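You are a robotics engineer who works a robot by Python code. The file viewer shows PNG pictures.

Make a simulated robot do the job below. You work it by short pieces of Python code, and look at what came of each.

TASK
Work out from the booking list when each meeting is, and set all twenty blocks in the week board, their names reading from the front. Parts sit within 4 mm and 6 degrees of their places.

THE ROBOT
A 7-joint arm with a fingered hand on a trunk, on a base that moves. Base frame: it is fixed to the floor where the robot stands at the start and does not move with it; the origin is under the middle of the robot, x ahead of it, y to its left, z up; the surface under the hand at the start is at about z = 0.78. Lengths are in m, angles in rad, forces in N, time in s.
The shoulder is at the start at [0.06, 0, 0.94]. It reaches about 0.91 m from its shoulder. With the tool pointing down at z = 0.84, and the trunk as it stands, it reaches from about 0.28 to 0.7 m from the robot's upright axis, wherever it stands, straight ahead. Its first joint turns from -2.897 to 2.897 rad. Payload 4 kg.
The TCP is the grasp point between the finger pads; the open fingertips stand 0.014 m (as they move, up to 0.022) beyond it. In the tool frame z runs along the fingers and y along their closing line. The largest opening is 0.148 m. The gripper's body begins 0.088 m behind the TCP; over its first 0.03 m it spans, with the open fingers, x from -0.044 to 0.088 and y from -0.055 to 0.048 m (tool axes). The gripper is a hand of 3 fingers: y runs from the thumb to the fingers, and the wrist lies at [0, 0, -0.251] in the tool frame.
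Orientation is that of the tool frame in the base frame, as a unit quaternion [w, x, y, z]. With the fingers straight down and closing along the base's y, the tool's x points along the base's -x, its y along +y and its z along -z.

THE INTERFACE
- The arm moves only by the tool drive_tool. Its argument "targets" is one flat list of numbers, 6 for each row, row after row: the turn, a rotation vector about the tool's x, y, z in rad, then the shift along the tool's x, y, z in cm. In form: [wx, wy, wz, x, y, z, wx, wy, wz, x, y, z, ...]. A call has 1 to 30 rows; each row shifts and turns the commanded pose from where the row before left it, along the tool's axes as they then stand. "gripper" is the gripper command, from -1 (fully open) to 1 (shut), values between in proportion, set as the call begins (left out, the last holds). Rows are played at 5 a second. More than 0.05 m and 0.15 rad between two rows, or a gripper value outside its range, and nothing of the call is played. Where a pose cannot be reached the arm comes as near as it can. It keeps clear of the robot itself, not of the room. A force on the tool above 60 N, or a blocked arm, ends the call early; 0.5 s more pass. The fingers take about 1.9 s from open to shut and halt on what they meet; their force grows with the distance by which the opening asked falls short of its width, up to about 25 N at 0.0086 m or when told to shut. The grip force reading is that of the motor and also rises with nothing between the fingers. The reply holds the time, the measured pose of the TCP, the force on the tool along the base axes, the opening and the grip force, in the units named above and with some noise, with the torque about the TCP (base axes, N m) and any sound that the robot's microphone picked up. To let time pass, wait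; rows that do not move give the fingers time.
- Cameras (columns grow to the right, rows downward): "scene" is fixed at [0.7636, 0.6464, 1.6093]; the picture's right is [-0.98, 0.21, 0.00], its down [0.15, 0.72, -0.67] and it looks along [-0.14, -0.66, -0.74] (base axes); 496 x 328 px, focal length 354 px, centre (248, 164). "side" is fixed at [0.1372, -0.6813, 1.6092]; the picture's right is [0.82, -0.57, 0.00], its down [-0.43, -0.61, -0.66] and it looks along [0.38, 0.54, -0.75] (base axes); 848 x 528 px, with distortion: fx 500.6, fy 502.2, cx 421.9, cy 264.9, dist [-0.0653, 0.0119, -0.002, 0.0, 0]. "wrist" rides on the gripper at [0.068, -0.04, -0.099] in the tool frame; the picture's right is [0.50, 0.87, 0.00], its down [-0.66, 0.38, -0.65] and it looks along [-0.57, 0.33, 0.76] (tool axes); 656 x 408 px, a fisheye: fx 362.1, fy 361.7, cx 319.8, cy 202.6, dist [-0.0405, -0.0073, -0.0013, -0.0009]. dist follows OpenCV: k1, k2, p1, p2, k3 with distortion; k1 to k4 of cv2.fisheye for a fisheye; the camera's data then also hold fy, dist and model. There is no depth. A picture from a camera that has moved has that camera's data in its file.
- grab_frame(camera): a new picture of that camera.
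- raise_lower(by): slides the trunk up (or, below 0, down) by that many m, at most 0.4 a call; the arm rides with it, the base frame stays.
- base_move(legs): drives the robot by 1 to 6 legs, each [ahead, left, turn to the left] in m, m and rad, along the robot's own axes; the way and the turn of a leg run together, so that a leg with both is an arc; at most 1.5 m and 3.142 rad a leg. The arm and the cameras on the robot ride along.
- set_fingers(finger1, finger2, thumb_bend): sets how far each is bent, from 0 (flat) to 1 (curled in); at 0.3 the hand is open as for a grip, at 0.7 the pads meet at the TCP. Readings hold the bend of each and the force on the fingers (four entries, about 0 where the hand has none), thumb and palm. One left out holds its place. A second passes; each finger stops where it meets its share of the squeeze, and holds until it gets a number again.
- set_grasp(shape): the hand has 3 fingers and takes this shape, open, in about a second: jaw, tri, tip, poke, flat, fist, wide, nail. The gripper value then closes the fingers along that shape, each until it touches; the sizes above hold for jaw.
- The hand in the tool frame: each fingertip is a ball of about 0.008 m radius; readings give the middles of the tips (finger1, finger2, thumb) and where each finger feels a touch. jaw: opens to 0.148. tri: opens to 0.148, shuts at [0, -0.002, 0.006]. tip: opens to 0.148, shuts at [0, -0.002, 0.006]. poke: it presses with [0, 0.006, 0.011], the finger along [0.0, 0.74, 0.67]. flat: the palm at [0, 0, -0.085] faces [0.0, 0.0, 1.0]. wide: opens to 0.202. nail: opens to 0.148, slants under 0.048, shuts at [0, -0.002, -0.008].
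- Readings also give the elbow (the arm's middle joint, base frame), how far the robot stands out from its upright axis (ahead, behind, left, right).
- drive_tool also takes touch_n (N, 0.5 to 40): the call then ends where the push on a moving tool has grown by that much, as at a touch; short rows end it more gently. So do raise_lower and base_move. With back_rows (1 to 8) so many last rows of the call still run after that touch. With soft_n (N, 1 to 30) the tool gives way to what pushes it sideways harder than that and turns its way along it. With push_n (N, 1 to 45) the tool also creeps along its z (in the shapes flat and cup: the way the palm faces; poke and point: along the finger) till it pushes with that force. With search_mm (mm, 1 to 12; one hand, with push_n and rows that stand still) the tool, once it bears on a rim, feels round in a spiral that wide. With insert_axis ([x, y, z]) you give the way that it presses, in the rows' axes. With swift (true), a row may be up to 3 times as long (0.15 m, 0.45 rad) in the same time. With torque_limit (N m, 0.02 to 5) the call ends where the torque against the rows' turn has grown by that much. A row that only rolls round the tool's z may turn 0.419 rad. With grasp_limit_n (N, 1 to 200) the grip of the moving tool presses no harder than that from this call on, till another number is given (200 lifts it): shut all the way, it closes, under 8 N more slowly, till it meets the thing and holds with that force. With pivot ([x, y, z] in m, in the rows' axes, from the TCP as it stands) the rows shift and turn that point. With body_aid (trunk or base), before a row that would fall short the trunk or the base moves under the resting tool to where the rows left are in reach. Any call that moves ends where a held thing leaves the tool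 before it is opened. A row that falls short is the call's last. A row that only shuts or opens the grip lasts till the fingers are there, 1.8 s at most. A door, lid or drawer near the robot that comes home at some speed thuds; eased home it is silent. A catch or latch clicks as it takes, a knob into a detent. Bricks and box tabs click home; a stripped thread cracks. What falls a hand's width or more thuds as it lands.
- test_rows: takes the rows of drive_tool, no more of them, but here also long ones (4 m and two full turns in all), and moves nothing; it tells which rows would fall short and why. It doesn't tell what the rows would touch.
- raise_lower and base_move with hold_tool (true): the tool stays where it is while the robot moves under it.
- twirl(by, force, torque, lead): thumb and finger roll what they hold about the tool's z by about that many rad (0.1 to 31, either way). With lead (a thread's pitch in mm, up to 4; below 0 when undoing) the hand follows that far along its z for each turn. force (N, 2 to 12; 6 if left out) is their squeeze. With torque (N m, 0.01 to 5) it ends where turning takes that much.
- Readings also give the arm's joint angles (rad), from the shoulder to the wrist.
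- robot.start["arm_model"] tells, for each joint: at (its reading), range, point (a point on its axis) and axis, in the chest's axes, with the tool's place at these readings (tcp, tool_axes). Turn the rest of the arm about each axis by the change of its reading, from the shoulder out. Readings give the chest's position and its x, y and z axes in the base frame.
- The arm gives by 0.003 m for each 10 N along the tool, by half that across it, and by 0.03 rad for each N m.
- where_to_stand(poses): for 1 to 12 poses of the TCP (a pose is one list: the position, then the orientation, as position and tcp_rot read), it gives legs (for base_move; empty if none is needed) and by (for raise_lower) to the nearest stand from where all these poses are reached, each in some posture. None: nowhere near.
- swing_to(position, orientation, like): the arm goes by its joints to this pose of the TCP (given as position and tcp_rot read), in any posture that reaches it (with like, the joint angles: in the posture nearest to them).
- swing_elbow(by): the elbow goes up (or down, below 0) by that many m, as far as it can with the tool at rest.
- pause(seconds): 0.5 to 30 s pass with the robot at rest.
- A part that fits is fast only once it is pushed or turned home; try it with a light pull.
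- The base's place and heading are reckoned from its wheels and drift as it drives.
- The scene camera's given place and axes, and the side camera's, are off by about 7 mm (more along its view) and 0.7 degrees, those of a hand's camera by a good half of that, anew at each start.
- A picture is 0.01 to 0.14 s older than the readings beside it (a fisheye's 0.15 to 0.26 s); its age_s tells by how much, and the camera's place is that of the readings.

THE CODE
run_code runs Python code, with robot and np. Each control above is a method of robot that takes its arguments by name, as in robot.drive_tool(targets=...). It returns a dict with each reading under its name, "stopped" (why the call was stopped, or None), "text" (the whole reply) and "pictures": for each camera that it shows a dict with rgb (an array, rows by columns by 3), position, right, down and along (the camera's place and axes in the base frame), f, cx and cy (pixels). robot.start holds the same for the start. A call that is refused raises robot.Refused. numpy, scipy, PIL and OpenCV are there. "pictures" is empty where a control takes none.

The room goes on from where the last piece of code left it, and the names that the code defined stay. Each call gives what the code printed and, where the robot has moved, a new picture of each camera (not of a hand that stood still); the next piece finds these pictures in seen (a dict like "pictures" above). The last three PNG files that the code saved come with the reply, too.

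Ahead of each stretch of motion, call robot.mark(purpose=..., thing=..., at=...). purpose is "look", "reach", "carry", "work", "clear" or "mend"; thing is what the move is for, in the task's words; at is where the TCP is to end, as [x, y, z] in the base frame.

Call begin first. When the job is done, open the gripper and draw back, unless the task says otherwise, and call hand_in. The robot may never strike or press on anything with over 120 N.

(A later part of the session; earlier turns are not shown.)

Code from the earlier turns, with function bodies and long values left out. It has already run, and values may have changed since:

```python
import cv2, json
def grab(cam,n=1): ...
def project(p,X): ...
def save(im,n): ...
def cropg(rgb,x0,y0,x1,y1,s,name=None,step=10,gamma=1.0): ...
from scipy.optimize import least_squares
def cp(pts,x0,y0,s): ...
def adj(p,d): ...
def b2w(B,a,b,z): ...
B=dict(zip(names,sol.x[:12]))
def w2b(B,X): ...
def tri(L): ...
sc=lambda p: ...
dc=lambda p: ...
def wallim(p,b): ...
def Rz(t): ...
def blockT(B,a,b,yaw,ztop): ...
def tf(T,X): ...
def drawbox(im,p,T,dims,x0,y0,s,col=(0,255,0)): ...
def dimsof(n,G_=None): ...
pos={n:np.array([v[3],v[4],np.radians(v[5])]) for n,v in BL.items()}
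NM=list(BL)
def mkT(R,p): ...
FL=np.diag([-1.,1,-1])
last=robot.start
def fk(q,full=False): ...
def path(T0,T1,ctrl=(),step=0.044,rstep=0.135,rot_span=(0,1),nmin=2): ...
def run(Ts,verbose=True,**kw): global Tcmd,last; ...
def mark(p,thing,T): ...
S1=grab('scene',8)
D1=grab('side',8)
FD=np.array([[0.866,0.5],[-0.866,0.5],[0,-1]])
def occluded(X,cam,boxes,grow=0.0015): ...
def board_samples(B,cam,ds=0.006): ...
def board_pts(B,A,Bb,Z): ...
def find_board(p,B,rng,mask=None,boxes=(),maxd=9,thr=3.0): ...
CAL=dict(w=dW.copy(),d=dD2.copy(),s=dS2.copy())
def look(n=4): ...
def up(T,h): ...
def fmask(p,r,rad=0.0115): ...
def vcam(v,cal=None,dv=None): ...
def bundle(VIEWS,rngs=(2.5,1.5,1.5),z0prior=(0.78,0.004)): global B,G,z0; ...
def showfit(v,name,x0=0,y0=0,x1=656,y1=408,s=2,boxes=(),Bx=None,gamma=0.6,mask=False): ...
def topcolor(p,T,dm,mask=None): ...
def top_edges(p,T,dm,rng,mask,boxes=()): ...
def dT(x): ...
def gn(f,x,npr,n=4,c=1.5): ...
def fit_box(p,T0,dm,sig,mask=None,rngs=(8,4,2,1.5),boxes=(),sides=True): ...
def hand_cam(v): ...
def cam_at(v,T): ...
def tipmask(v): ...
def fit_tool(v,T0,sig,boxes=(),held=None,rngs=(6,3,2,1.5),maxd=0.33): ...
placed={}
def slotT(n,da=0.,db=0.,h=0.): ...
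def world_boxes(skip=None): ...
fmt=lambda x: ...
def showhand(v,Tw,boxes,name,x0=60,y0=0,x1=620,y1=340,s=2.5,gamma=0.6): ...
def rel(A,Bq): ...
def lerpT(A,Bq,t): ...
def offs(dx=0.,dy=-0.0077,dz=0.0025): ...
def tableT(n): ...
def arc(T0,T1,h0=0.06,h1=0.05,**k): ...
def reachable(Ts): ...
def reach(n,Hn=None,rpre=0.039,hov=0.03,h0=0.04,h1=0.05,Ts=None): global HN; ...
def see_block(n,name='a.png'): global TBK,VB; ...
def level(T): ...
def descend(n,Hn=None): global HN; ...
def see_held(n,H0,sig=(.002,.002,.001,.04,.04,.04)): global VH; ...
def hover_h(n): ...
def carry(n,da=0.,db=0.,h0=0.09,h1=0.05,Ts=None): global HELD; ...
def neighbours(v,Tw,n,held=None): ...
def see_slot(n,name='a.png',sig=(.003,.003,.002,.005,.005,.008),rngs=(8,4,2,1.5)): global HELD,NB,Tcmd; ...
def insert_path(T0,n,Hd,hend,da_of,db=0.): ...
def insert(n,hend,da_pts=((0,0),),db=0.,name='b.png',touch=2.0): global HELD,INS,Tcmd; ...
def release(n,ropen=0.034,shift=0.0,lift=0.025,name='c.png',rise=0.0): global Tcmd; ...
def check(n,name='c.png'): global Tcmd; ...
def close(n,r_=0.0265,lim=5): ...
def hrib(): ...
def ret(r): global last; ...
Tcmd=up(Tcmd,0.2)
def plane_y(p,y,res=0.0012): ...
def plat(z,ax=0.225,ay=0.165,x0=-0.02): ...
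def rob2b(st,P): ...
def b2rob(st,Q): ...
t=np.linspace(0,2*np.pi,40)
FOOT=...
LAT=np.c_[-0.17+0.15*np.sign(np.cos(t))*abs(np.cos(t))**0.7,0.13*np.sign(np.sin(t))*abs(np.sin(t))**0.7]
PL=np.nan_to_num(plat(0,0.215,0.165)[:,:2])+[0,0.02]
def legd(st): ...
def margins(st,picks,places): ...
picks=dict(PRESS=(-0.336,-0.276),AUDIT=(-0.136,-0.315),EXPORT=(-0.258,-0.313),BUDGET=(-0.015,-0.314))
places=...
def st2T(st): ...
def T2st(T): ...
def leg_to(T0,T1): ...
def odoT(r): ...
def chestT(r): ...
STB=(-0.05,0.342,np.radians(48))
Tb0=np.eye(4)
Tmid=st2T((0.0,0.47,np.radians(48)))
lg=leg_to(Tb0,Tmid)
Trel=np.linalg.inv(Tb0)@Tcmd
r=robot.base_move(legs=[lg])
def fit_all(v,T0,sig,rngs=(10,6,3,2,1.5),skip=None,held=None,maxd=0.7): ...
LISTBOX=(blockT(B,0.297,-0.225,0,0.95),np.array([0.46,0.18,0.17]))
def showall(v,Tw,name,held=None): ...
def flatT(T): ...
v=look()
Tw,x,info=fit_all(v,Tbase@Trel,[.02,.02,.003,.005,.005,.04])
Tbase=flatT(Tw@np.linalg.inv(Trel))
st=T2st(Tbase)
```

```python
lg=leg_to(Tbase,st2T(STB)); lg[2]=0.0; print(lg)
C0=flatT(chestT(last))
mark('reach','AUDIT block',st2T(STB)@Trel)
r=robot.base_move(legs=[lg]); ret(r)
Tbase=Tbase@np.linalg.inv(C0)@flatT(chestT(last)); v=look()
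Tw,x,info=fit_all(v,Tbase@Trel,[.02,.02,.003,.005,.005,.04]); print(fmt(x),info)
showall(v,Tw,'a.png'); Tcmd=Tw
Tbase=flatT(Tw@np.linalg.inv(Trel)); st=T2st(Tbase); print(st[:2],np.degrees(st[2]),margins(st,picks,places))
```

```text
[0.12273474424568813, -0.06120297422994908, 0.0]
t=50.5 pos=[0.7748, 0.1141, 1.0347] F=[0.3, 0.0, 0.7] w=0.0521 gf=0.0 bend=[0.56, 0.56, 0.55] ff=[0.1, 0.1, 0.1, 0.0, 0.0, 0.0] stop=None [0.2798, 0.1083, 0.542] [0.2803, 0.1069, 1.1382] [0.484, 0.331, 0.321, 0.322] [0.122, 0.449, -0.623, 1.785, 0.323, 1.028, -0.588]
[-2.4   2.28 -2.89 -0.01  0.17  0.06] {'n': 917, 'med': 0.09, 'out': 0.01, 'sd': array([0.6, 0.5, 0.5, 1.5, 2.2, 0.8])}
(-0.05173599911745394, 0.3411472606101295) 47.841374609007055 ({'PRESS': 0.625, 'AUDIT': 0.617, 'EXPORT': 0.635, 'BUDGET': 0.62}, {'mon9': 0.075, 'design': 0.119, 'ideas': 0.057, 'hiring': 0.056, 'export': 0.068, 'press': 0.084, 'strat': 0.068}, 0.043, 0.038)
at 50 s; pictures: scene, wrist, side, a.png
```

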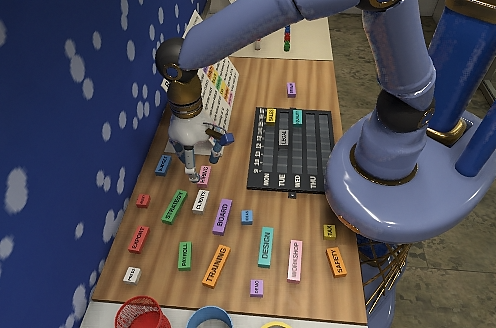

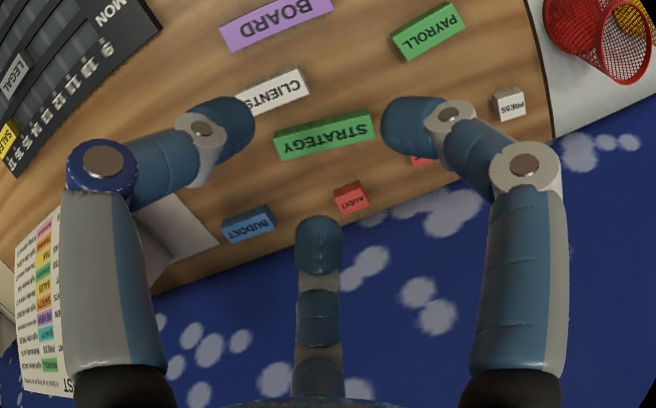

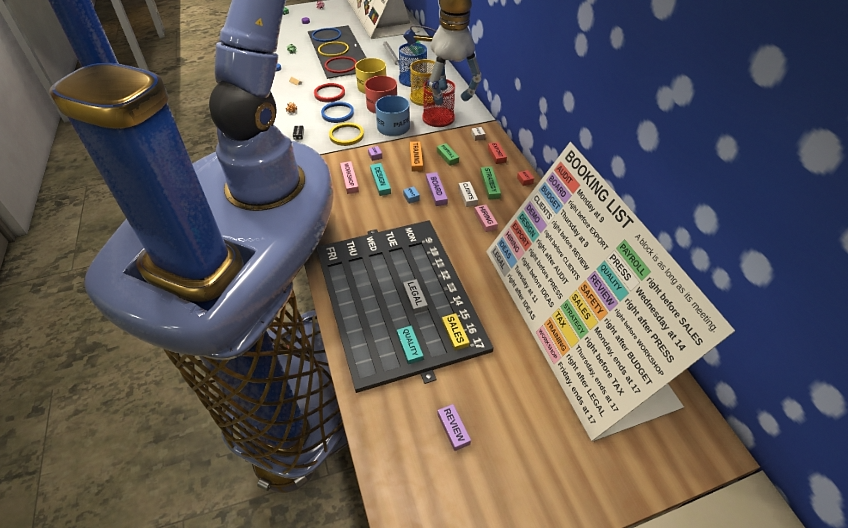

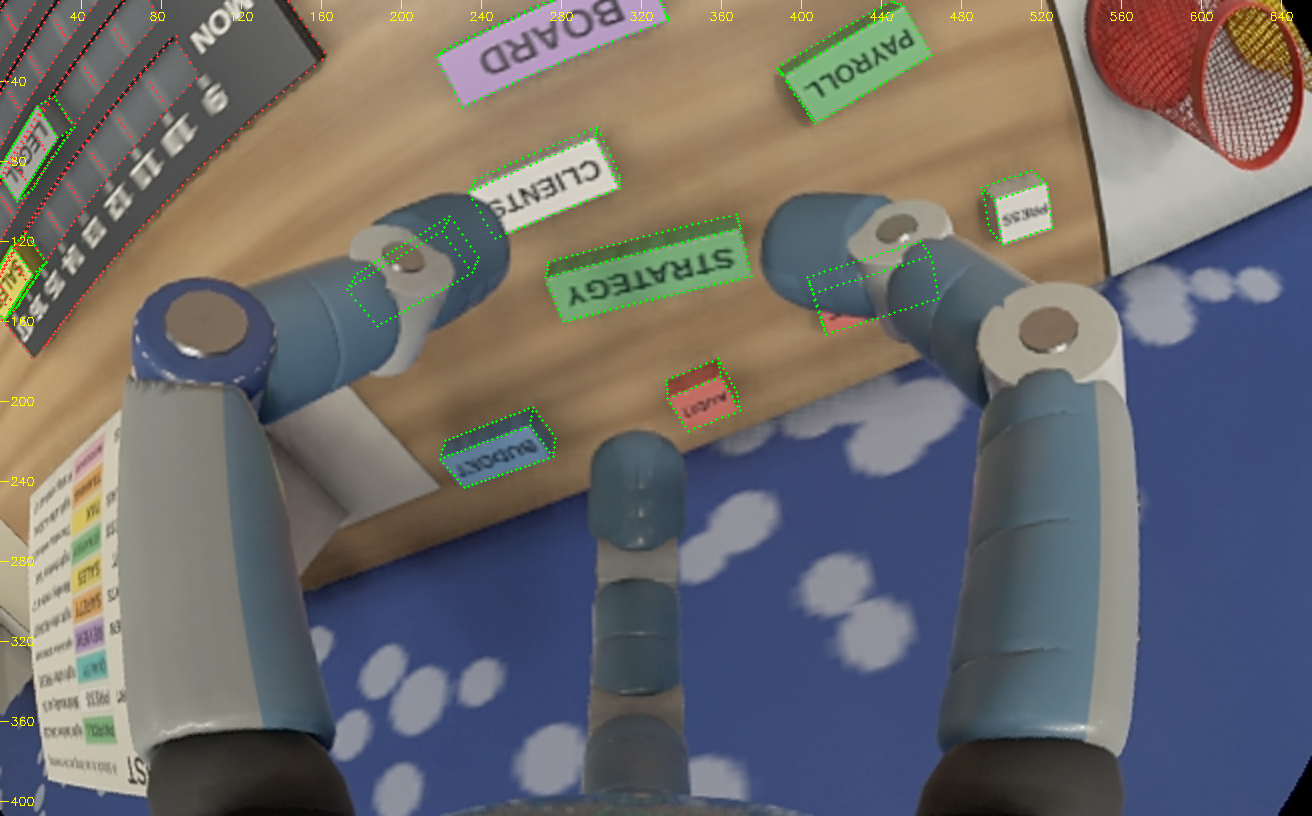

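```python
def bend(r_): return float(0.3+(0.082-r_)/0.185)
def fingers(rf=None,rt=None):
    kw={}
    if rf: kw.update(finger1=bend(rf),finger2=bend(rf))
    if rt: kw.update(thumb_bend=bend(rt))
    r=robot.set_fingers(**kw); ret(r); print('tips',r['fingertips'],'touch',r.get('touch')); return r
n='AUDIT'; HN=offs(dy=-0.0172,dz=0.002); Tg=tableT(n)@np.linalg.inv(HN); Th=up(Tg,0.03)
Ts=path(Tcmd,Th,ctrl=[Th[:3,3]+[0,0,0.08]],rot_span=(0,0.75)); reachable(Ts)
mark('reach',n+' block',Tg)
fingers(0.015,0.045)
reach(n,HN,rpre=None,Ts=Ts); print(last['joint angles'],last['chest position'],last['fingertips'])
```

```text
t=51.7 pos=[0.7744, 0.1139, 1.0356] F=[0.2, 0.3, 0.1] w=0.0485 gf=0.1 bend=[0.58, 0.59, 0.5] ff=[0.0, 0.1, 0.0, 0.1, 0.0, 0.1] stop=None [0.2794, 0.1082, 0.543] [0.281, 0.1064, 1.1391] [0.482, 0.331, 0.322, 0.316] [0.122, 0.449, -0.623, 1.785, 0.323, 1.028, -0.588]
tips [[0.0238, 0.0143, 0.0086], [-0.0236, 0.0143, 0.0084], [0.0007, -0.0444, 0.006]] touch None
t=54.2 pos=[0.9735, 0.0065, 0.8625] F=[-5.5, 2.1, 1.5] w=0.0386 gf=3.0 bend=[0.66, 0.67, 0.5] ff=[0.1, 0.0, 0.1, 0.0, 0.1, 5.7] stop=stopped in row 10: the force on the tool passed its limit at 89 N (the readings are from after the stop); the commanded pose is now the measured one err mm [ 6.6 10.4 32. ] deg [ -2.32 -10.57   1.71]
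seen AUDIT [ 0.1   5.97  0.09  0.    0.   -0.99] {'n': 17, 'med': 0.09, 'out': 0.0, 'sd': array([ 5. ,  0.4,  1. ,  5. ,  5. , 13.9])}
[0.504, 1.189, -0.534, 1.016, 0.637, 0.89, -0.244] [0.278, 0.1094, 1.1401] [[0.0121, 0.0084, 0.0064], [-0.0131, 0.0048, 0.0065], [0.0007, -0.0444, 0.006]]
at 54 s; hardest force stop 89 N; pictures: scene, wrist, side, a.png
```

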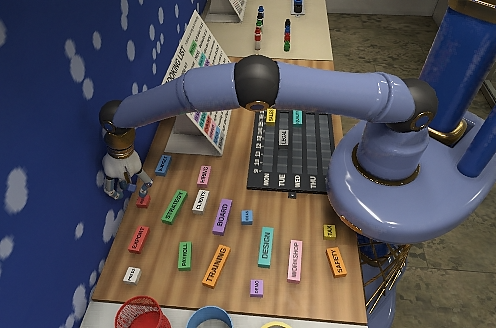

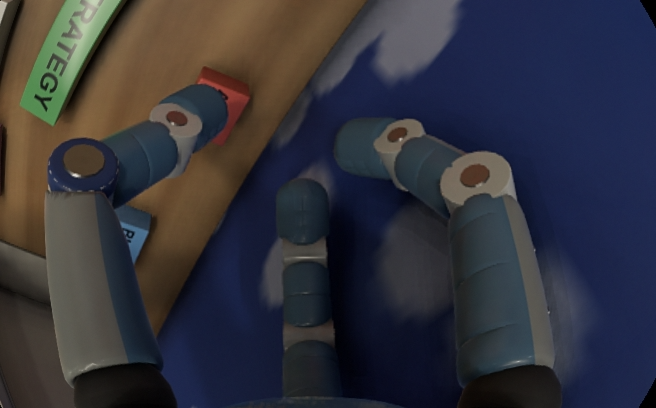

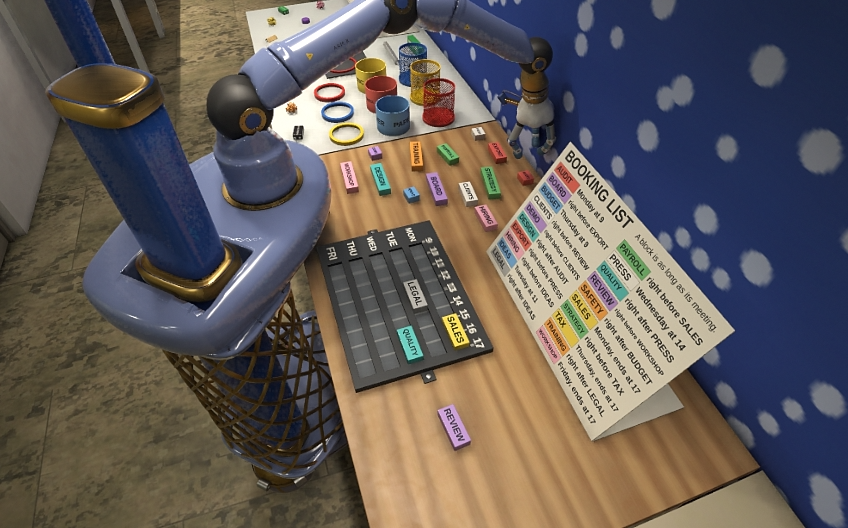

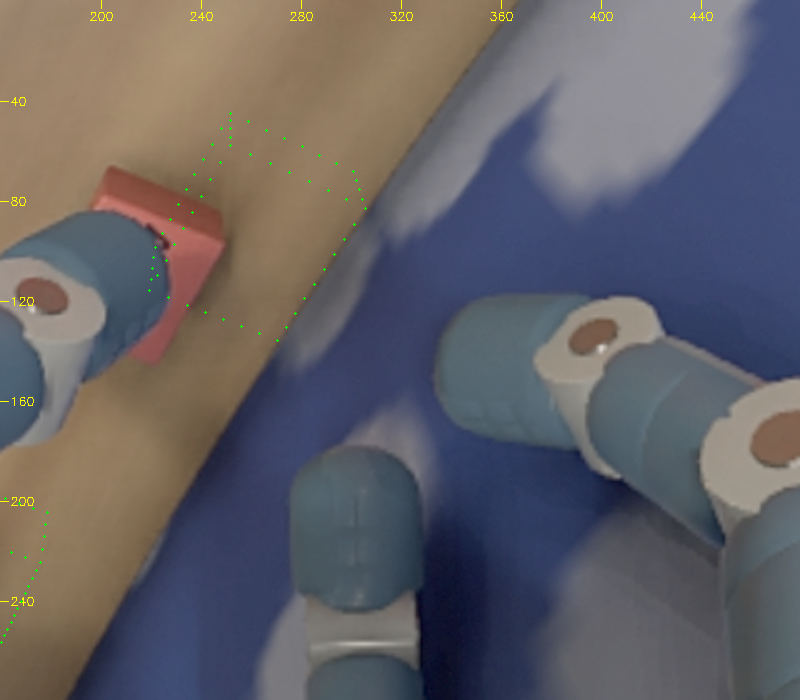

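```python
print(last['text'])
v=look(); print(v['T'].round(3),Tcmd.round(3),sep='\n')
print('planned',np.array([w2b(B,T[:3,3]) for T in Ts]).round(3))
print('reading in board frame',w2b(B,Tcmd[:3,3]),'wrist',w2b(B,tf(Tcmd,[0,0,-0.251])))
Tf=chestT(last)@fk(last['joint angles']); print('fk',Tf.round(3))
S3=grab('scene',4); D3=grab('side',4)
def overlay_hand(p,T,box,s):
    im=cropg(p['rgb'],*box,s,None,20,0.7)
    for X in [[0,0,0],[0,0,-0.251],[0.068,-0.04,-0.099]]+last['fingertips']:
        u,w=project(p,tf(T,X)); cv2.circle(im,(int((u-box[0]+.5)*s),int((w-box[1]+.5)*s)),4,(255,0,255),-1)
    return im
save(overlay_hand(adj(S3,CAL['s']),Tcmd,(80,85,190,225),7),'a.png'); save(overlay_hand(adj(D3,CAL['d']),Tcmd,(470,25,600,200),6),'b.png')
cropg(v['p']['rgb'],0,0,656,408,2,'c.png',40,0.6);
```

```text
time: 54.2
position: [0.9735, 0.0065, 0.8625]
tcp_rot: [0.071, 0.791, 0.604, 0.062]
ft_force: [-5.5, 2.1, 1.5]
ft_torque: [-0.28, -0.61, 0.07]
grip_width: 0.0386
finger_force: 3.0
shape: fingers
bend: [0.66, 0.67, 0.5]
finger forces: [0.1, 0.0, 0.1, 0.0, 0.1, 5.7]
fingertips: [[0.0121, 0.0084, 0.0064], [-0.0131, 0.0048, 0.0065], [0.0007, -0.0444, 0.006]]
joint angles: [0.504, 1.189, -0.534, 1.016, 0.637, 0.89, -0.244]
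elbow: [0.6544, 0.1315, 1.2328]
joints allow a turn about the tool's z of: [3.316, -3.142]
trunk travel left (down, up): [-0.574, 0.016]
robot x, y, heading: [0.2828, 0.105, 0.548]
stands out: [0.595, 0.33, 0.325, 0.499]
chest position: [0.278, 0.1094, 1.1401]
chest axes: [[0.8543, 0.5198, -0.0001], [-0.5198, 0.8543, -0.0023], [-0.0012, 0.002, 1.0]]
stops so far: 1, the hardest at 89 N
stopped in row 10: the force on the tool passed its limit at 89 N (the readings are from after the stop); the commanded pose is now the measured one
[[ 0.263  0.948  0.18   0.975]
 [ 0.965 -0.261 -0.036  0.007]
 [ 0.013  0.183 -0.983  0.861]
 [ 0.     0.     0.     1.   ]]
[[ 0.262  0.947  0.184  0.974]
 [ 0.965 -0.26  -0.037  0.006]
 [ 0.012  0.187 -0.982  0.862]
 [ 0.     0.     0.     1.   ]]
planned [[-0.199 -0.131  1.035]
 [-0.197 -0.139  1.031]
 [-0.19  -0.162  1.017]
 [-0.181 -0.195  0.997]
 [-0.171 -0.227  0.975]
 [-0.162 -0.259  0.951]
 [-0.154 -0.289  0.926]
 [-0.146 -0.316  0.898]
 [-0.139 -0.338  0.866]
 [-0.137 -0.347  0.84 ]
 [-0.137 -0.348  0.831]]
reading in board frame [-0.14836778 -0.35089978  0.8625    ] wrist [-0.14423612 -0.30395885  1.10903697]
fk [[ 0.263  0.947  0.182  0.974]
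 [ 0.965 -0.261 -0.036  0.008]
 [ 0.013  0.185 -0.983  0.862]
 [ 0.     0.     0.     1.   ]]
at 54 s; pictures: a.png, b.png, c.png
```

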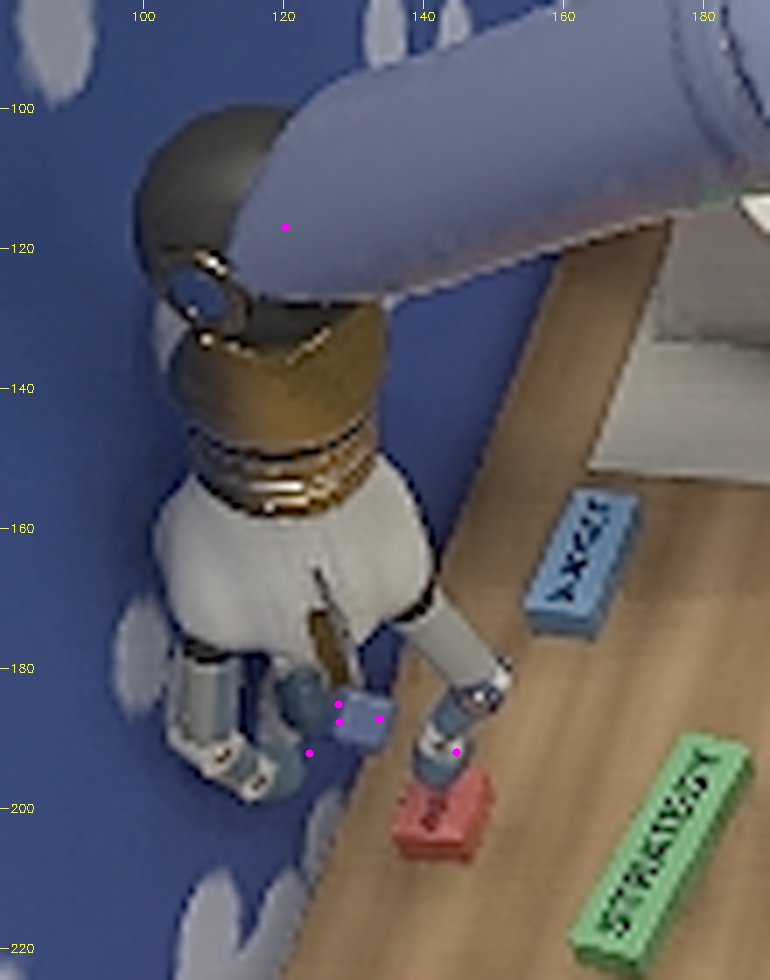

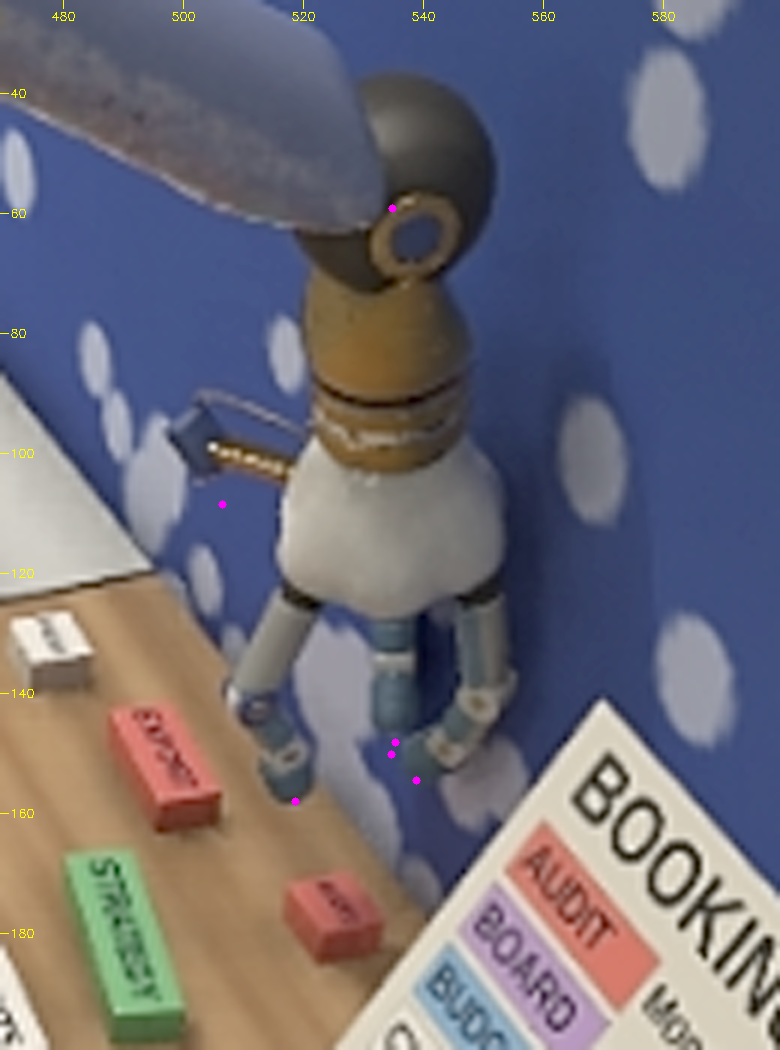

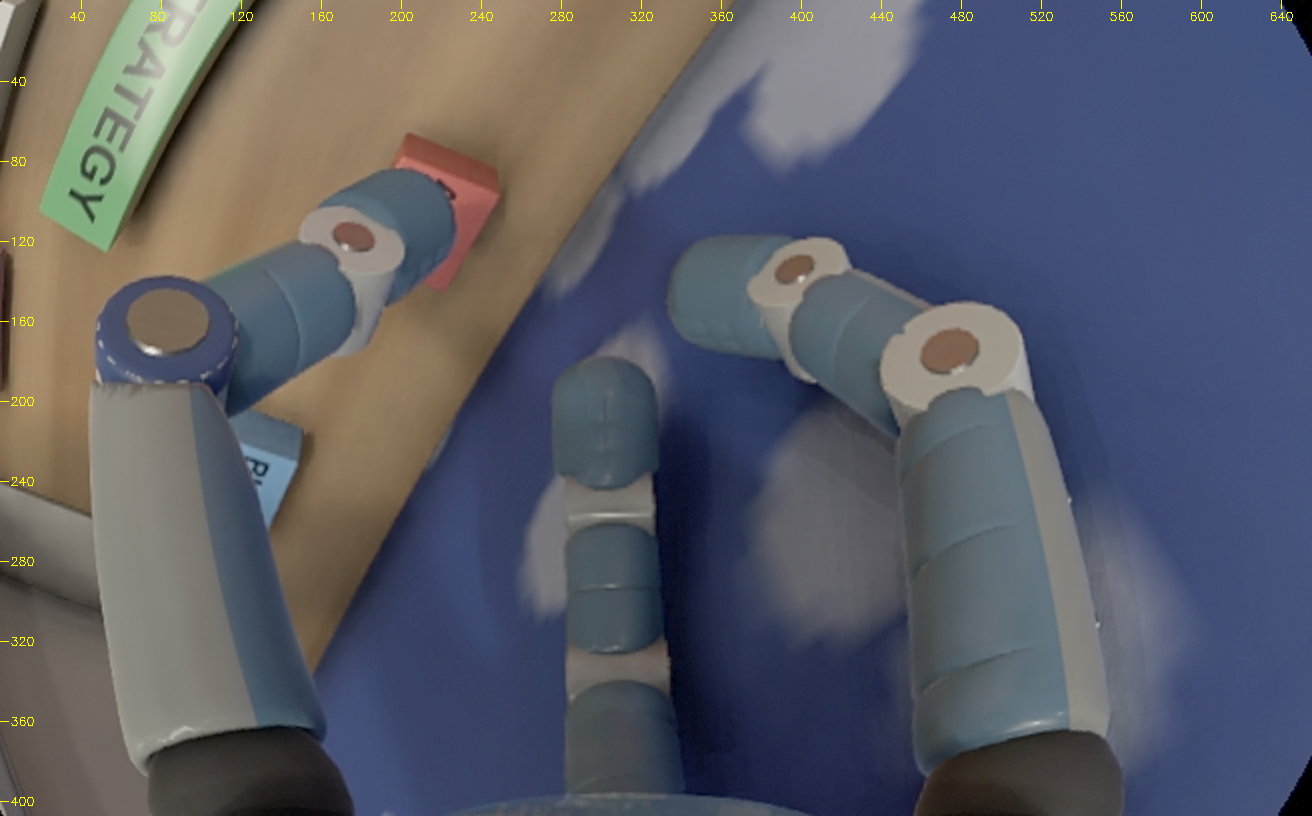

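```python
Sc=adj(S3,CAL['s']); Dc=adj(D3,CAL['d'])
for nm,a,b,X in [('wrist',(238,210),(405,170),[0,0,-0.251]),('thumb',(440,765),(287,775),[0,-0.0444,0.006]),('f2',(303,700),(415,758),[-0.013,0.007,0.006]),('f1',(278,775),(395,712),[0.013,0.007,0.006])]:
    Q,e=tri([(Sc,cp([a],80,85,7)[0]),(Dc,cp([b],470,25,6)[0])]); print(nm,w2b(B,Q).round(4),w2b(B,tf(Tcmd,X)).round(4),e)
# hand camera: corners of AUDIT, STRATEGY, BUDGET
def corner(k,u): return tf(tableT(k),np.array(u)*dimsof(k))
C=[(corner('AUDIT',[-.5,.5,0]),(499,195)),(corner('AUDIT',[-.5,-.5,-1]),(408,133)),(corner('AUDIT',[.5,.5,0]),(444,291)),(corner('AUDIT',[-.5,.5,-1]),(497,170)),
   (corner('STRATEGY',[.5,.5,0]),(106,251)),(corner('STRATEGY',[.5,-.5,0]),(39,210)),(corner('BUDGET',[-.5,.5,0]),(299,461)),(corner('BUDGET',[-.5,.5,-1]),(303,429))]
X=np.array([c[0] for c in C]); q=cp([c[1] for c in C],0,0,2)
s_=least_squares(lambda x:np.r_[(project(cam_at(v,Tcmd@dT(x)),X)-q).ravel(),x/np.r_[[.03]*3,[.05]*3]],np.zeros(6),x_scale=0.01); print(fmt(s_.x),s_.fun.round(1))
Tw=Tcmd@dT(s_.x); print(w2b(B,Tw[:3,3]),w2b(B,tf(Tw,[0,0,-0.251])))
r=robot.test_rows(targets=[0,0,0,0,0,0]); print(r['text'])
```

```text
wrist [-0.1509 -0.312   1.1199] [-0.1442 -0.304   1.109 ] [array([0.6, 0.4]), array([ 0.6, -0.5])]
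thumb [-0.1594 -0.3097  0.8541] [-0.1476 -0.3084  0.8483] [array([0.2, 0.1]), array([ 0.2, -0.1])]
f2 [-0.1426 -0.3627  0.8646] [-0.1356 -0.3592  0.8578] [array([1.4, 0.8]), array([ 1.5, -0.9])]
f1 [-0.1749 -0.3663  0.8625] [-0.1616 -0.3586  0.8581] [array([-0., -0.]), array([-0.,  0.])]
[ 23.85  12.13 -18.59  -1.12   4.02  -1.71] [ 0.2  0.2 -0.2 -1.  -0.1  0.7 -0.3 -0.2  0.6  0.5  0.  -0.2 -0.5  0.7
  0.3 -0.8  0.8  0.4 -0.6 -0.4  1.4 -0.6]
[-0.1721552  -0.35878294  0.88333057] [-0.15028722 -0.30780762  1.12812499]
every row is in reach
fingertips at the last pose, as now bent (base frame): [[0.98, 0.01, 0.848], [0.97, -0.015, 0.848], [0.926, 0.011, 0.843]]
at 54 s; pictures: scene, wrist, side
```

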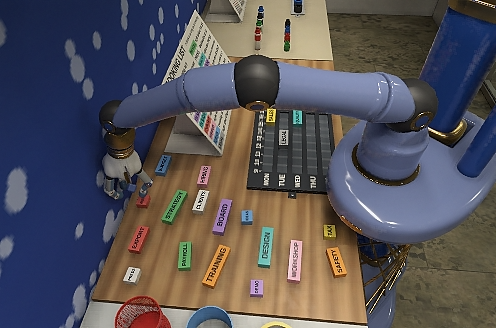

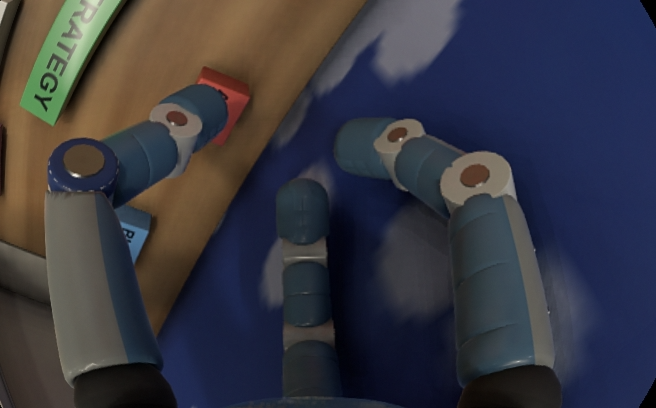

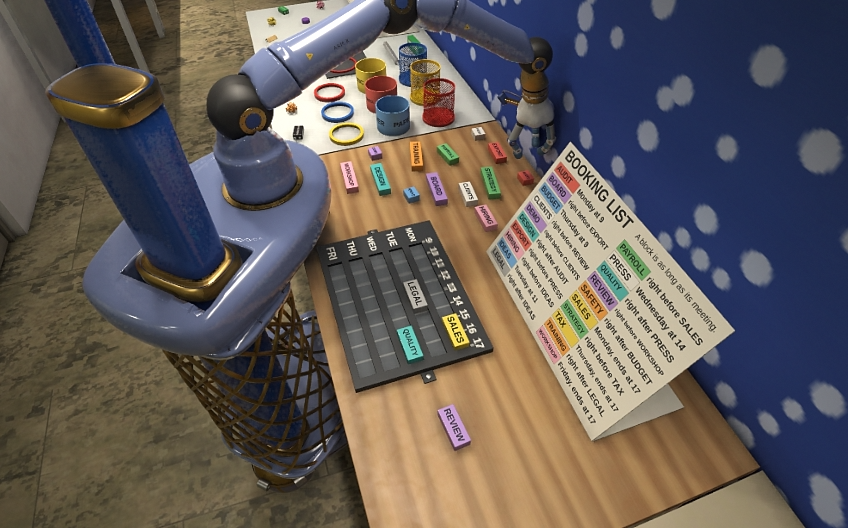

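```python
WALL=-0.380
def hand_spheres(rs):
    S_=[(0,0,-0.11,0.048),(0,0,-0.16,0.04),(0,0,-0.205,0.04),(0,0,-0.251,0.042),(0.072,-0.042,-0.107,0.019)]
    for k,r_ in enumerate(rs):
        pip=np.interp(r_,[0.008,0.04,0.082],[0.055,0.066,0.071]); dip=r_+np.interp(r_,[0.008,0.04,0.082],[0.015,0.010,0.0])
        for rr,z,rad in [(r_,0.006,0.009),(dip,-0.008,0.010),((dip+pip)/2,-0.025,0.010),(pip,-0.042,0.012),((pip+0.036)/2,-0.066,0.011),(0.034,-0.10,0.021)]:
            S_.append((*(FD[k]*rr),z,rad))
    return np.array(S_)
def cur_rs(): return [float(np.dot(t[:2],FD[k])) for k,t in enumerate(last['fingertips'])]
LP=np.array([[a,-0.128+(-0.282+0.128)*t,0.782+(1.047-0.782)*t] for a in np.linspace(0.064,0.528,60) for t in np.linspace(0,1,40)]+[[0.064,b,0.783] for b in np.linspace(-0.33,-0.13,30)])
def boxdist(P,T,dm):
    q=(P-T[:3,3])@T[:3,:3]+[0,0,dm[2]/2]; return np.linalg.norm(np.maximum(abs(q)-dm/2,0),axis=1)
def clearance(Ts,rs=None,skip=(),held=None):
    Sp=hand_spheres(rs or cur_rs()); out={}
    if held: Sp=np.r_[Sp,np.c_[tf(held[0],np.array([[x,y,-1] for x in np.linspace(-.5,.5,5) for y in(-.5,.5)])*held[1]),np.zeros(10)]]
    def put(k,d): out[k]=min(out.get(k,9),float(np.min(d)))
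    Tl=[lerpT(A,Bq,t) for A,Bq in zip(Ts[:-1],Ts[1:]) for t in(0.5,1)]
    st=T2st(Tbase); ch=last['chest position'][2]; Pl=rob2b(st,PL)
    for T in Tl:
        Pw=tf(T,Sp[:,:3]); P=w2b(B,Pw); R=Sp[:,3]
        put('wall',P[:,1]-WALL-R); put('list',np.linalg.norm(P[:,None]-LP[None],axis=2).min(1)-R)
        for k,(a,b,r_,z) in dict(redcup=(-0.486,-0.218,0.051,0.882),bluecup=(-0.482,-0.076,0.05,0.857)).items():
            put(k,np.hypot(np.maximum(np.hypot(P[:,0]-a,P[:,1]-b)-r_,0),np.maximum(P[:,2]-z,0))-R)
        dh=np.linalg.norm(P[:,None,:2]-Pl[None],axis=2).min(1); dz=np.maximum(np.maximum(P[:,2]-(ch-0.17),(ch-0.28)-P[:,2]),0); put('platform',np.hypot(dh,dz)-R)
        for k in NM:
            if k not in skip: put(k,boxdist(Pw,placed[k] if k in placed else tableT(k),dimsof(k))-R)
        if not any(k in skip for k in('board',)): put('board',boxdist(Pw,blockT(B,0.1227,0.094,0,B['zt']),np.array([0.371,0.271,0.0145]))-R)
    return {k:round(v*1000,1) for k,v in sorted(out.items(),key=lambda kv:kv[1]) if v<0.03 or k=='wall'}
def guard(Ts,rs=None,skip=(),held=None,lim=3.0,hard=9.0):
    c=clearance(Ts,rs,skip,held); print('clearance',c)
    bad={k:d for k,d in c.items() if d<(hard if k in('wall','list','redcup','bluecup','platform') else lim)}
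    if bad: raise RuntimeError('too close %s'%bad)
    reachable(Ts)
Rup=slotT('AUDIT')[:3,:3]@FL
T1=Tcmd.copy(); T1[:3,3]+=b2w(B,0,0.03,0)-b2w(B,0,0,0)
T2=mkT(Rup,b2w(B,-0.13,-0.285,0.85))
Ts=path(Tcmd,T2,ctrl=[T1[:3,3]],step=0.015,rstep=0.05,rot_span=(0.25,1))
print([clearance([Ts[i],Ts[i+1]]) for i in range(len(Ts)-1)]); reachable(Ts)
mark('mend','AUDIT block (back off the wall)',T2)
r=run(Ts); print(r['chest position'],r['chest axes'],r['joint angles'])
v=look(); showall(v,Tcmd,'a.png')
```

```text
[{'wall': -2.8}, {'wall': 2.7}, {'wall': 12.4}, {'wall': 22.8}, {'wall': 32.5}, {'wall': 38.8}, {'wall': 43.7}, {'wall': 46.4}]
t=56.1 pos=[0.8989, 0.0015, 0.8471] F=[0.5, -0.1, 0.6] w=0.0386 gf=0.0 bend=[0.66, 0.66, 0.5] ff=[0.1, 0.1, 0.0, 0.0, 0.0, 0.1] stop=None err mm [-6.2 -6.1 -2.9] deg [0.75 5.14 0.25]
[0.279, 0.1071, 1.1377] [[0.8553, 0.5182, -0.0001], [-0.5182, 0.8553, 0.0001], [0.0001, -0.0001, 1.0]] [0.522, 1.199, -0.548, 1.037, 0.559, 1.133, -0.218]
at 56 s; pictures: scene, wrist, side, a.png
```

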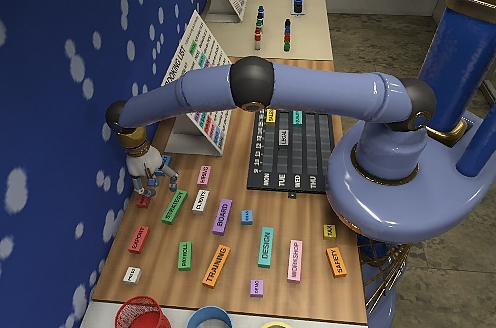

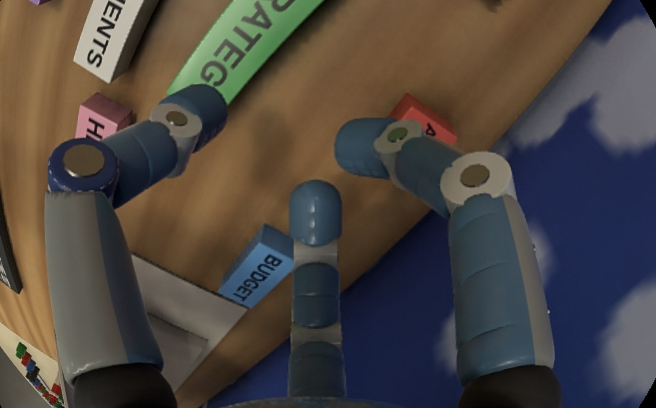

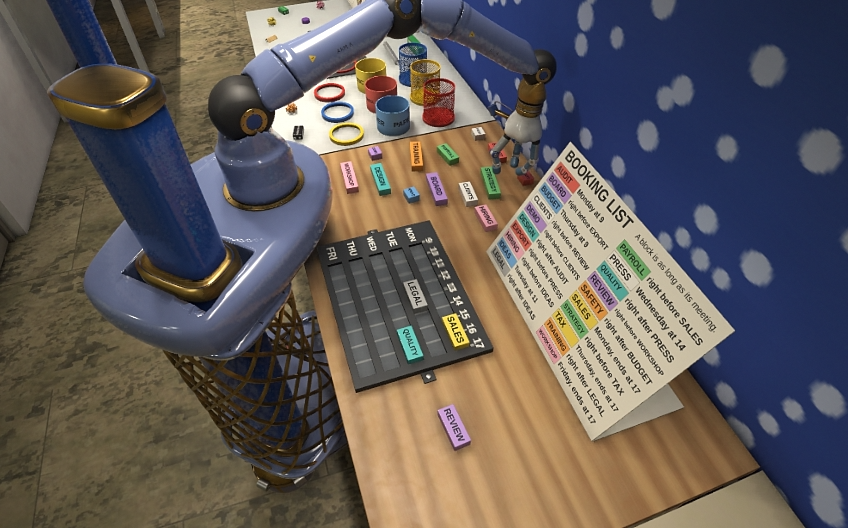

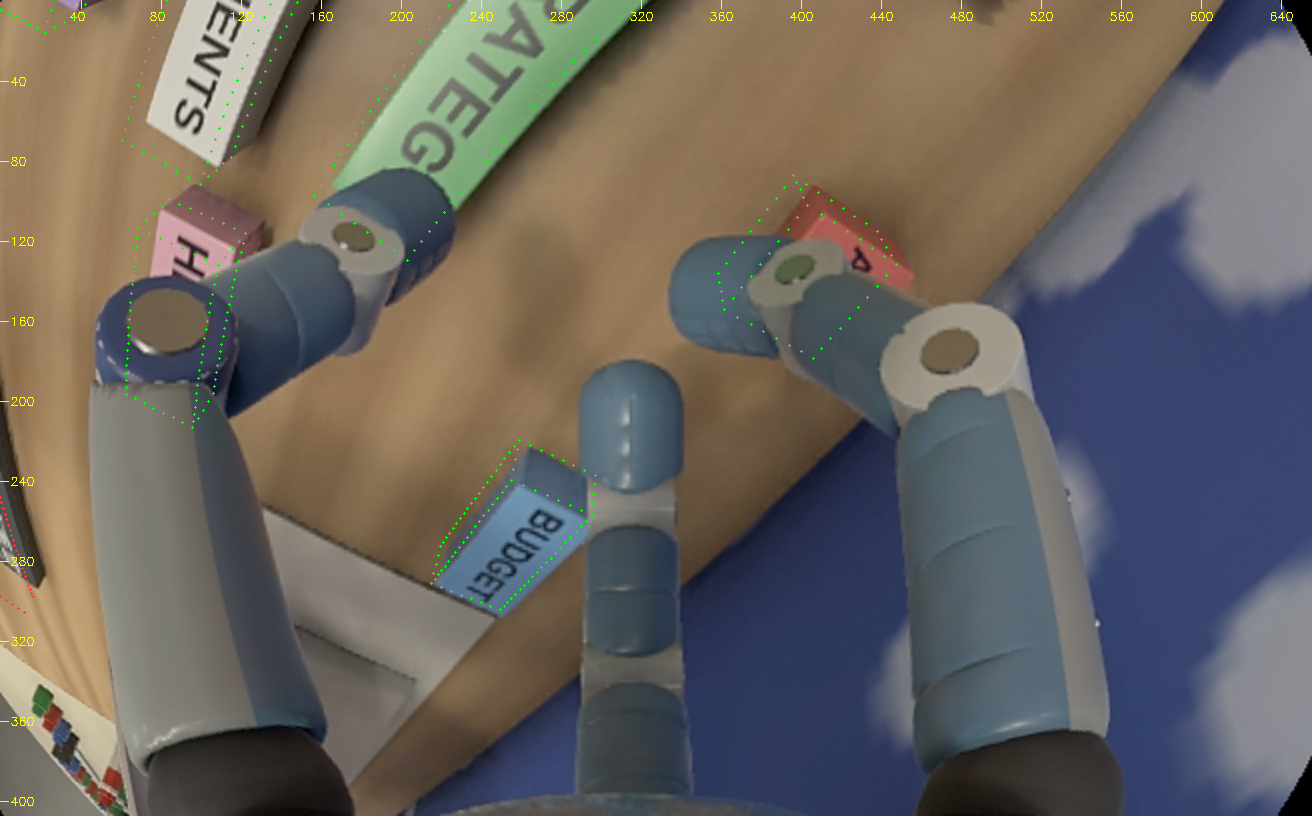

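```python
Tw,x,info=fit_all(v,v['T'],[.01,.01,.005,.02,.02,.03],rngs=(14,10,6,3,2,1.5)); print(fmt(x),info)
print('true',w2b(B,Tw[:3,3]),rel(mkT(Rup,Tw[:3,3]),Tw)); print('reading',w2b(B,v['T'][:3,3]),rel(mkT(Rup,Tw[:3,3]),v['T']))
showall(v,Tw,'a.png')
S3=grab('scene',4); D3=grab('side',4)
save(np.hstack([overlay_hand(adj(S3,CAL['s']),Tw,(95,85,205,225),6),overlay_hand(adj(D3,CAL['d']),Tw,(460,40,570,180),6)]),'b.png')
Tb2=flatT(Tw@np.linalg.inv(fk(last['joint angles']))); st=T2st(Tb2); print(st[:2],np.degrees(st[2]))
```

```text
[10.55  6.3  -6.72  1.66  0.48  0.82] {'n': 159, 'med': 0.22, 'out': 0.03, 'sd': array([0.7, 0.4, 1.3, 4.2, 5.3, 2.2])}
true [-0.13351536 -0.28961557  0.85224915] [ 0.    0.    0.    6.82 -0.28  0.52]
reading [-0.12285132 -0.28280161  0.84625049] [-10.66  -6.81   6.     5.17  -0.72  -0.34]
(-0.06391698208682825, 0.327359758693459) 47.11838260918748
at 56 s; pictures: a.png, b.png
```

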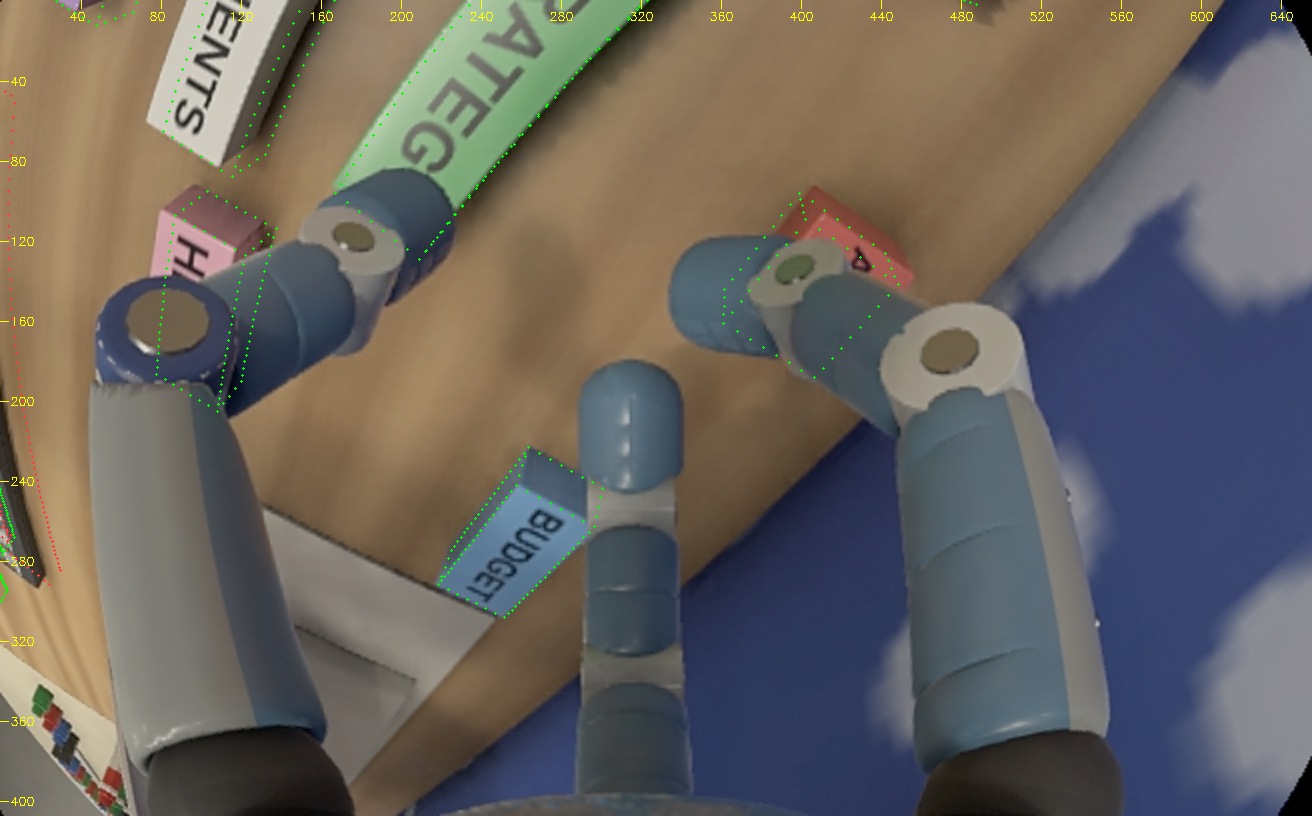

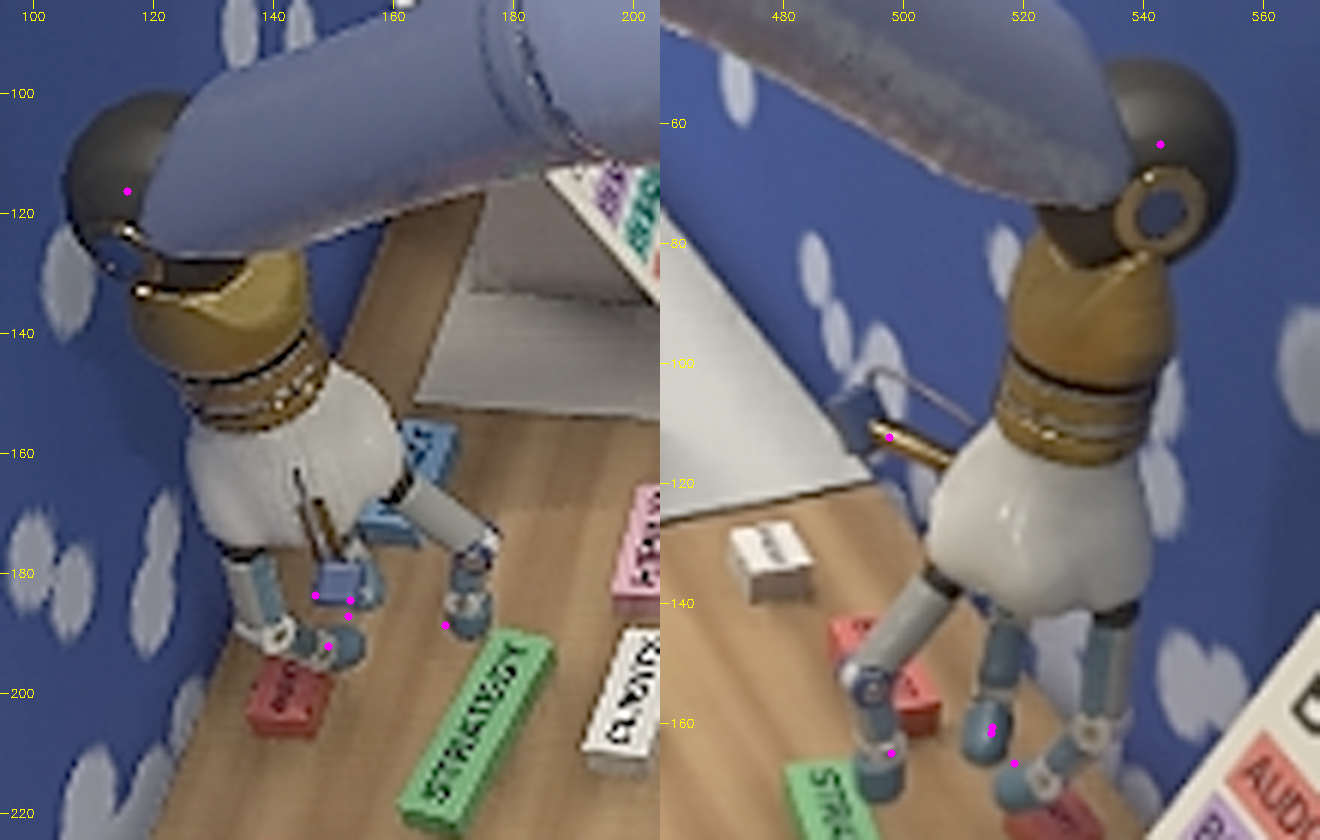

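```python
C=[(corner('CLIENTS',[.5,-.5,0]),(146,122)),(corner('CLIENTS',[.5,.5,0]),(219,166)),(corner('HIRING',[-.5,-.5,0]),(160,210)),(corner('HIRING',[-.5,.5,0]),(235,249)),(corner('HIRING',[-.5,-.5,-1]),(195,185)),
   (corner('AUDIT',[-.5,-.5,0]),(825,214)),(corner('AUDIT',[-.5,.5,0]),(914,276)),(corner('AUDIT',[-.5,-.5,-1]),(815,186)),(corner('BUDGET',[-.5,-.5,0]),(516,487)),(corner('BUDGET',[-.5,-.5,-1]),(529,447)),
   (b2w(B,B['L']+B['a1'],-B['b0'],B['zt']),(39,588))]
X=np.array([c[0] for c in C]); q=cp([c[1] for c in C],0,0,2)
s_=least_squares(lambda x:np.r_[(project(cam_at(v,v['T']@dT(x)),X)-q).ravel(),x/np.r_[[.01]*3,[.02]*3]],np.zeros(6),x_scale=0.01); print(fmt(s_.x),s_.fun.round(1))
Tw,x,info=fit_all(v,v['T']@dT(s_.x),[.003,.003,.003,.01,.01,.01],rngs=(3,2,1.5)); print(fmt(x),info)
print('true',w2b(B,Tw[:3,3]),rel(mkT(Rup,Tw[:3,3]),Tw))
showall(v,Tw,'a.png')
Tb2=flatT(Tw@np.linalg.inv(fk(last['joint angles']))); st=T2st(Tb2); print(st[:2],np.degrees(st[2]))
```

```text
[ 5.18  5.   -0.8   0.05  0.27  0.18] [ 0.8 -0.2  0.3  0.9 -0.1 -0.6 -0.4  0.3 -0.8 -0.7 -0.7 -0.5  1.1  1.9
 -0.7 -0.6  0.6 -0.7 -0.1 -0.3  0.1  0.8  0.5  0.5 -0.1  0.   0.2  0.2]
[ 0.43 -0.82  0.53 -0.37 -0.46 -0.18] {'n': 200, 'med': 0.08, 'out': 0.03, 'sd': array([0.4, 0.3, 0.5, 2.9, 2.6, 1.8])}
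true [-0.12848887 -0.2869563   0.84608021] [ 0.    0.    0.    4.85 -0.9  -0.34]
(-0.052134663419611274, 0.3391346459759012) 48.00937256700482
at 56 s; pictures: a.png
```

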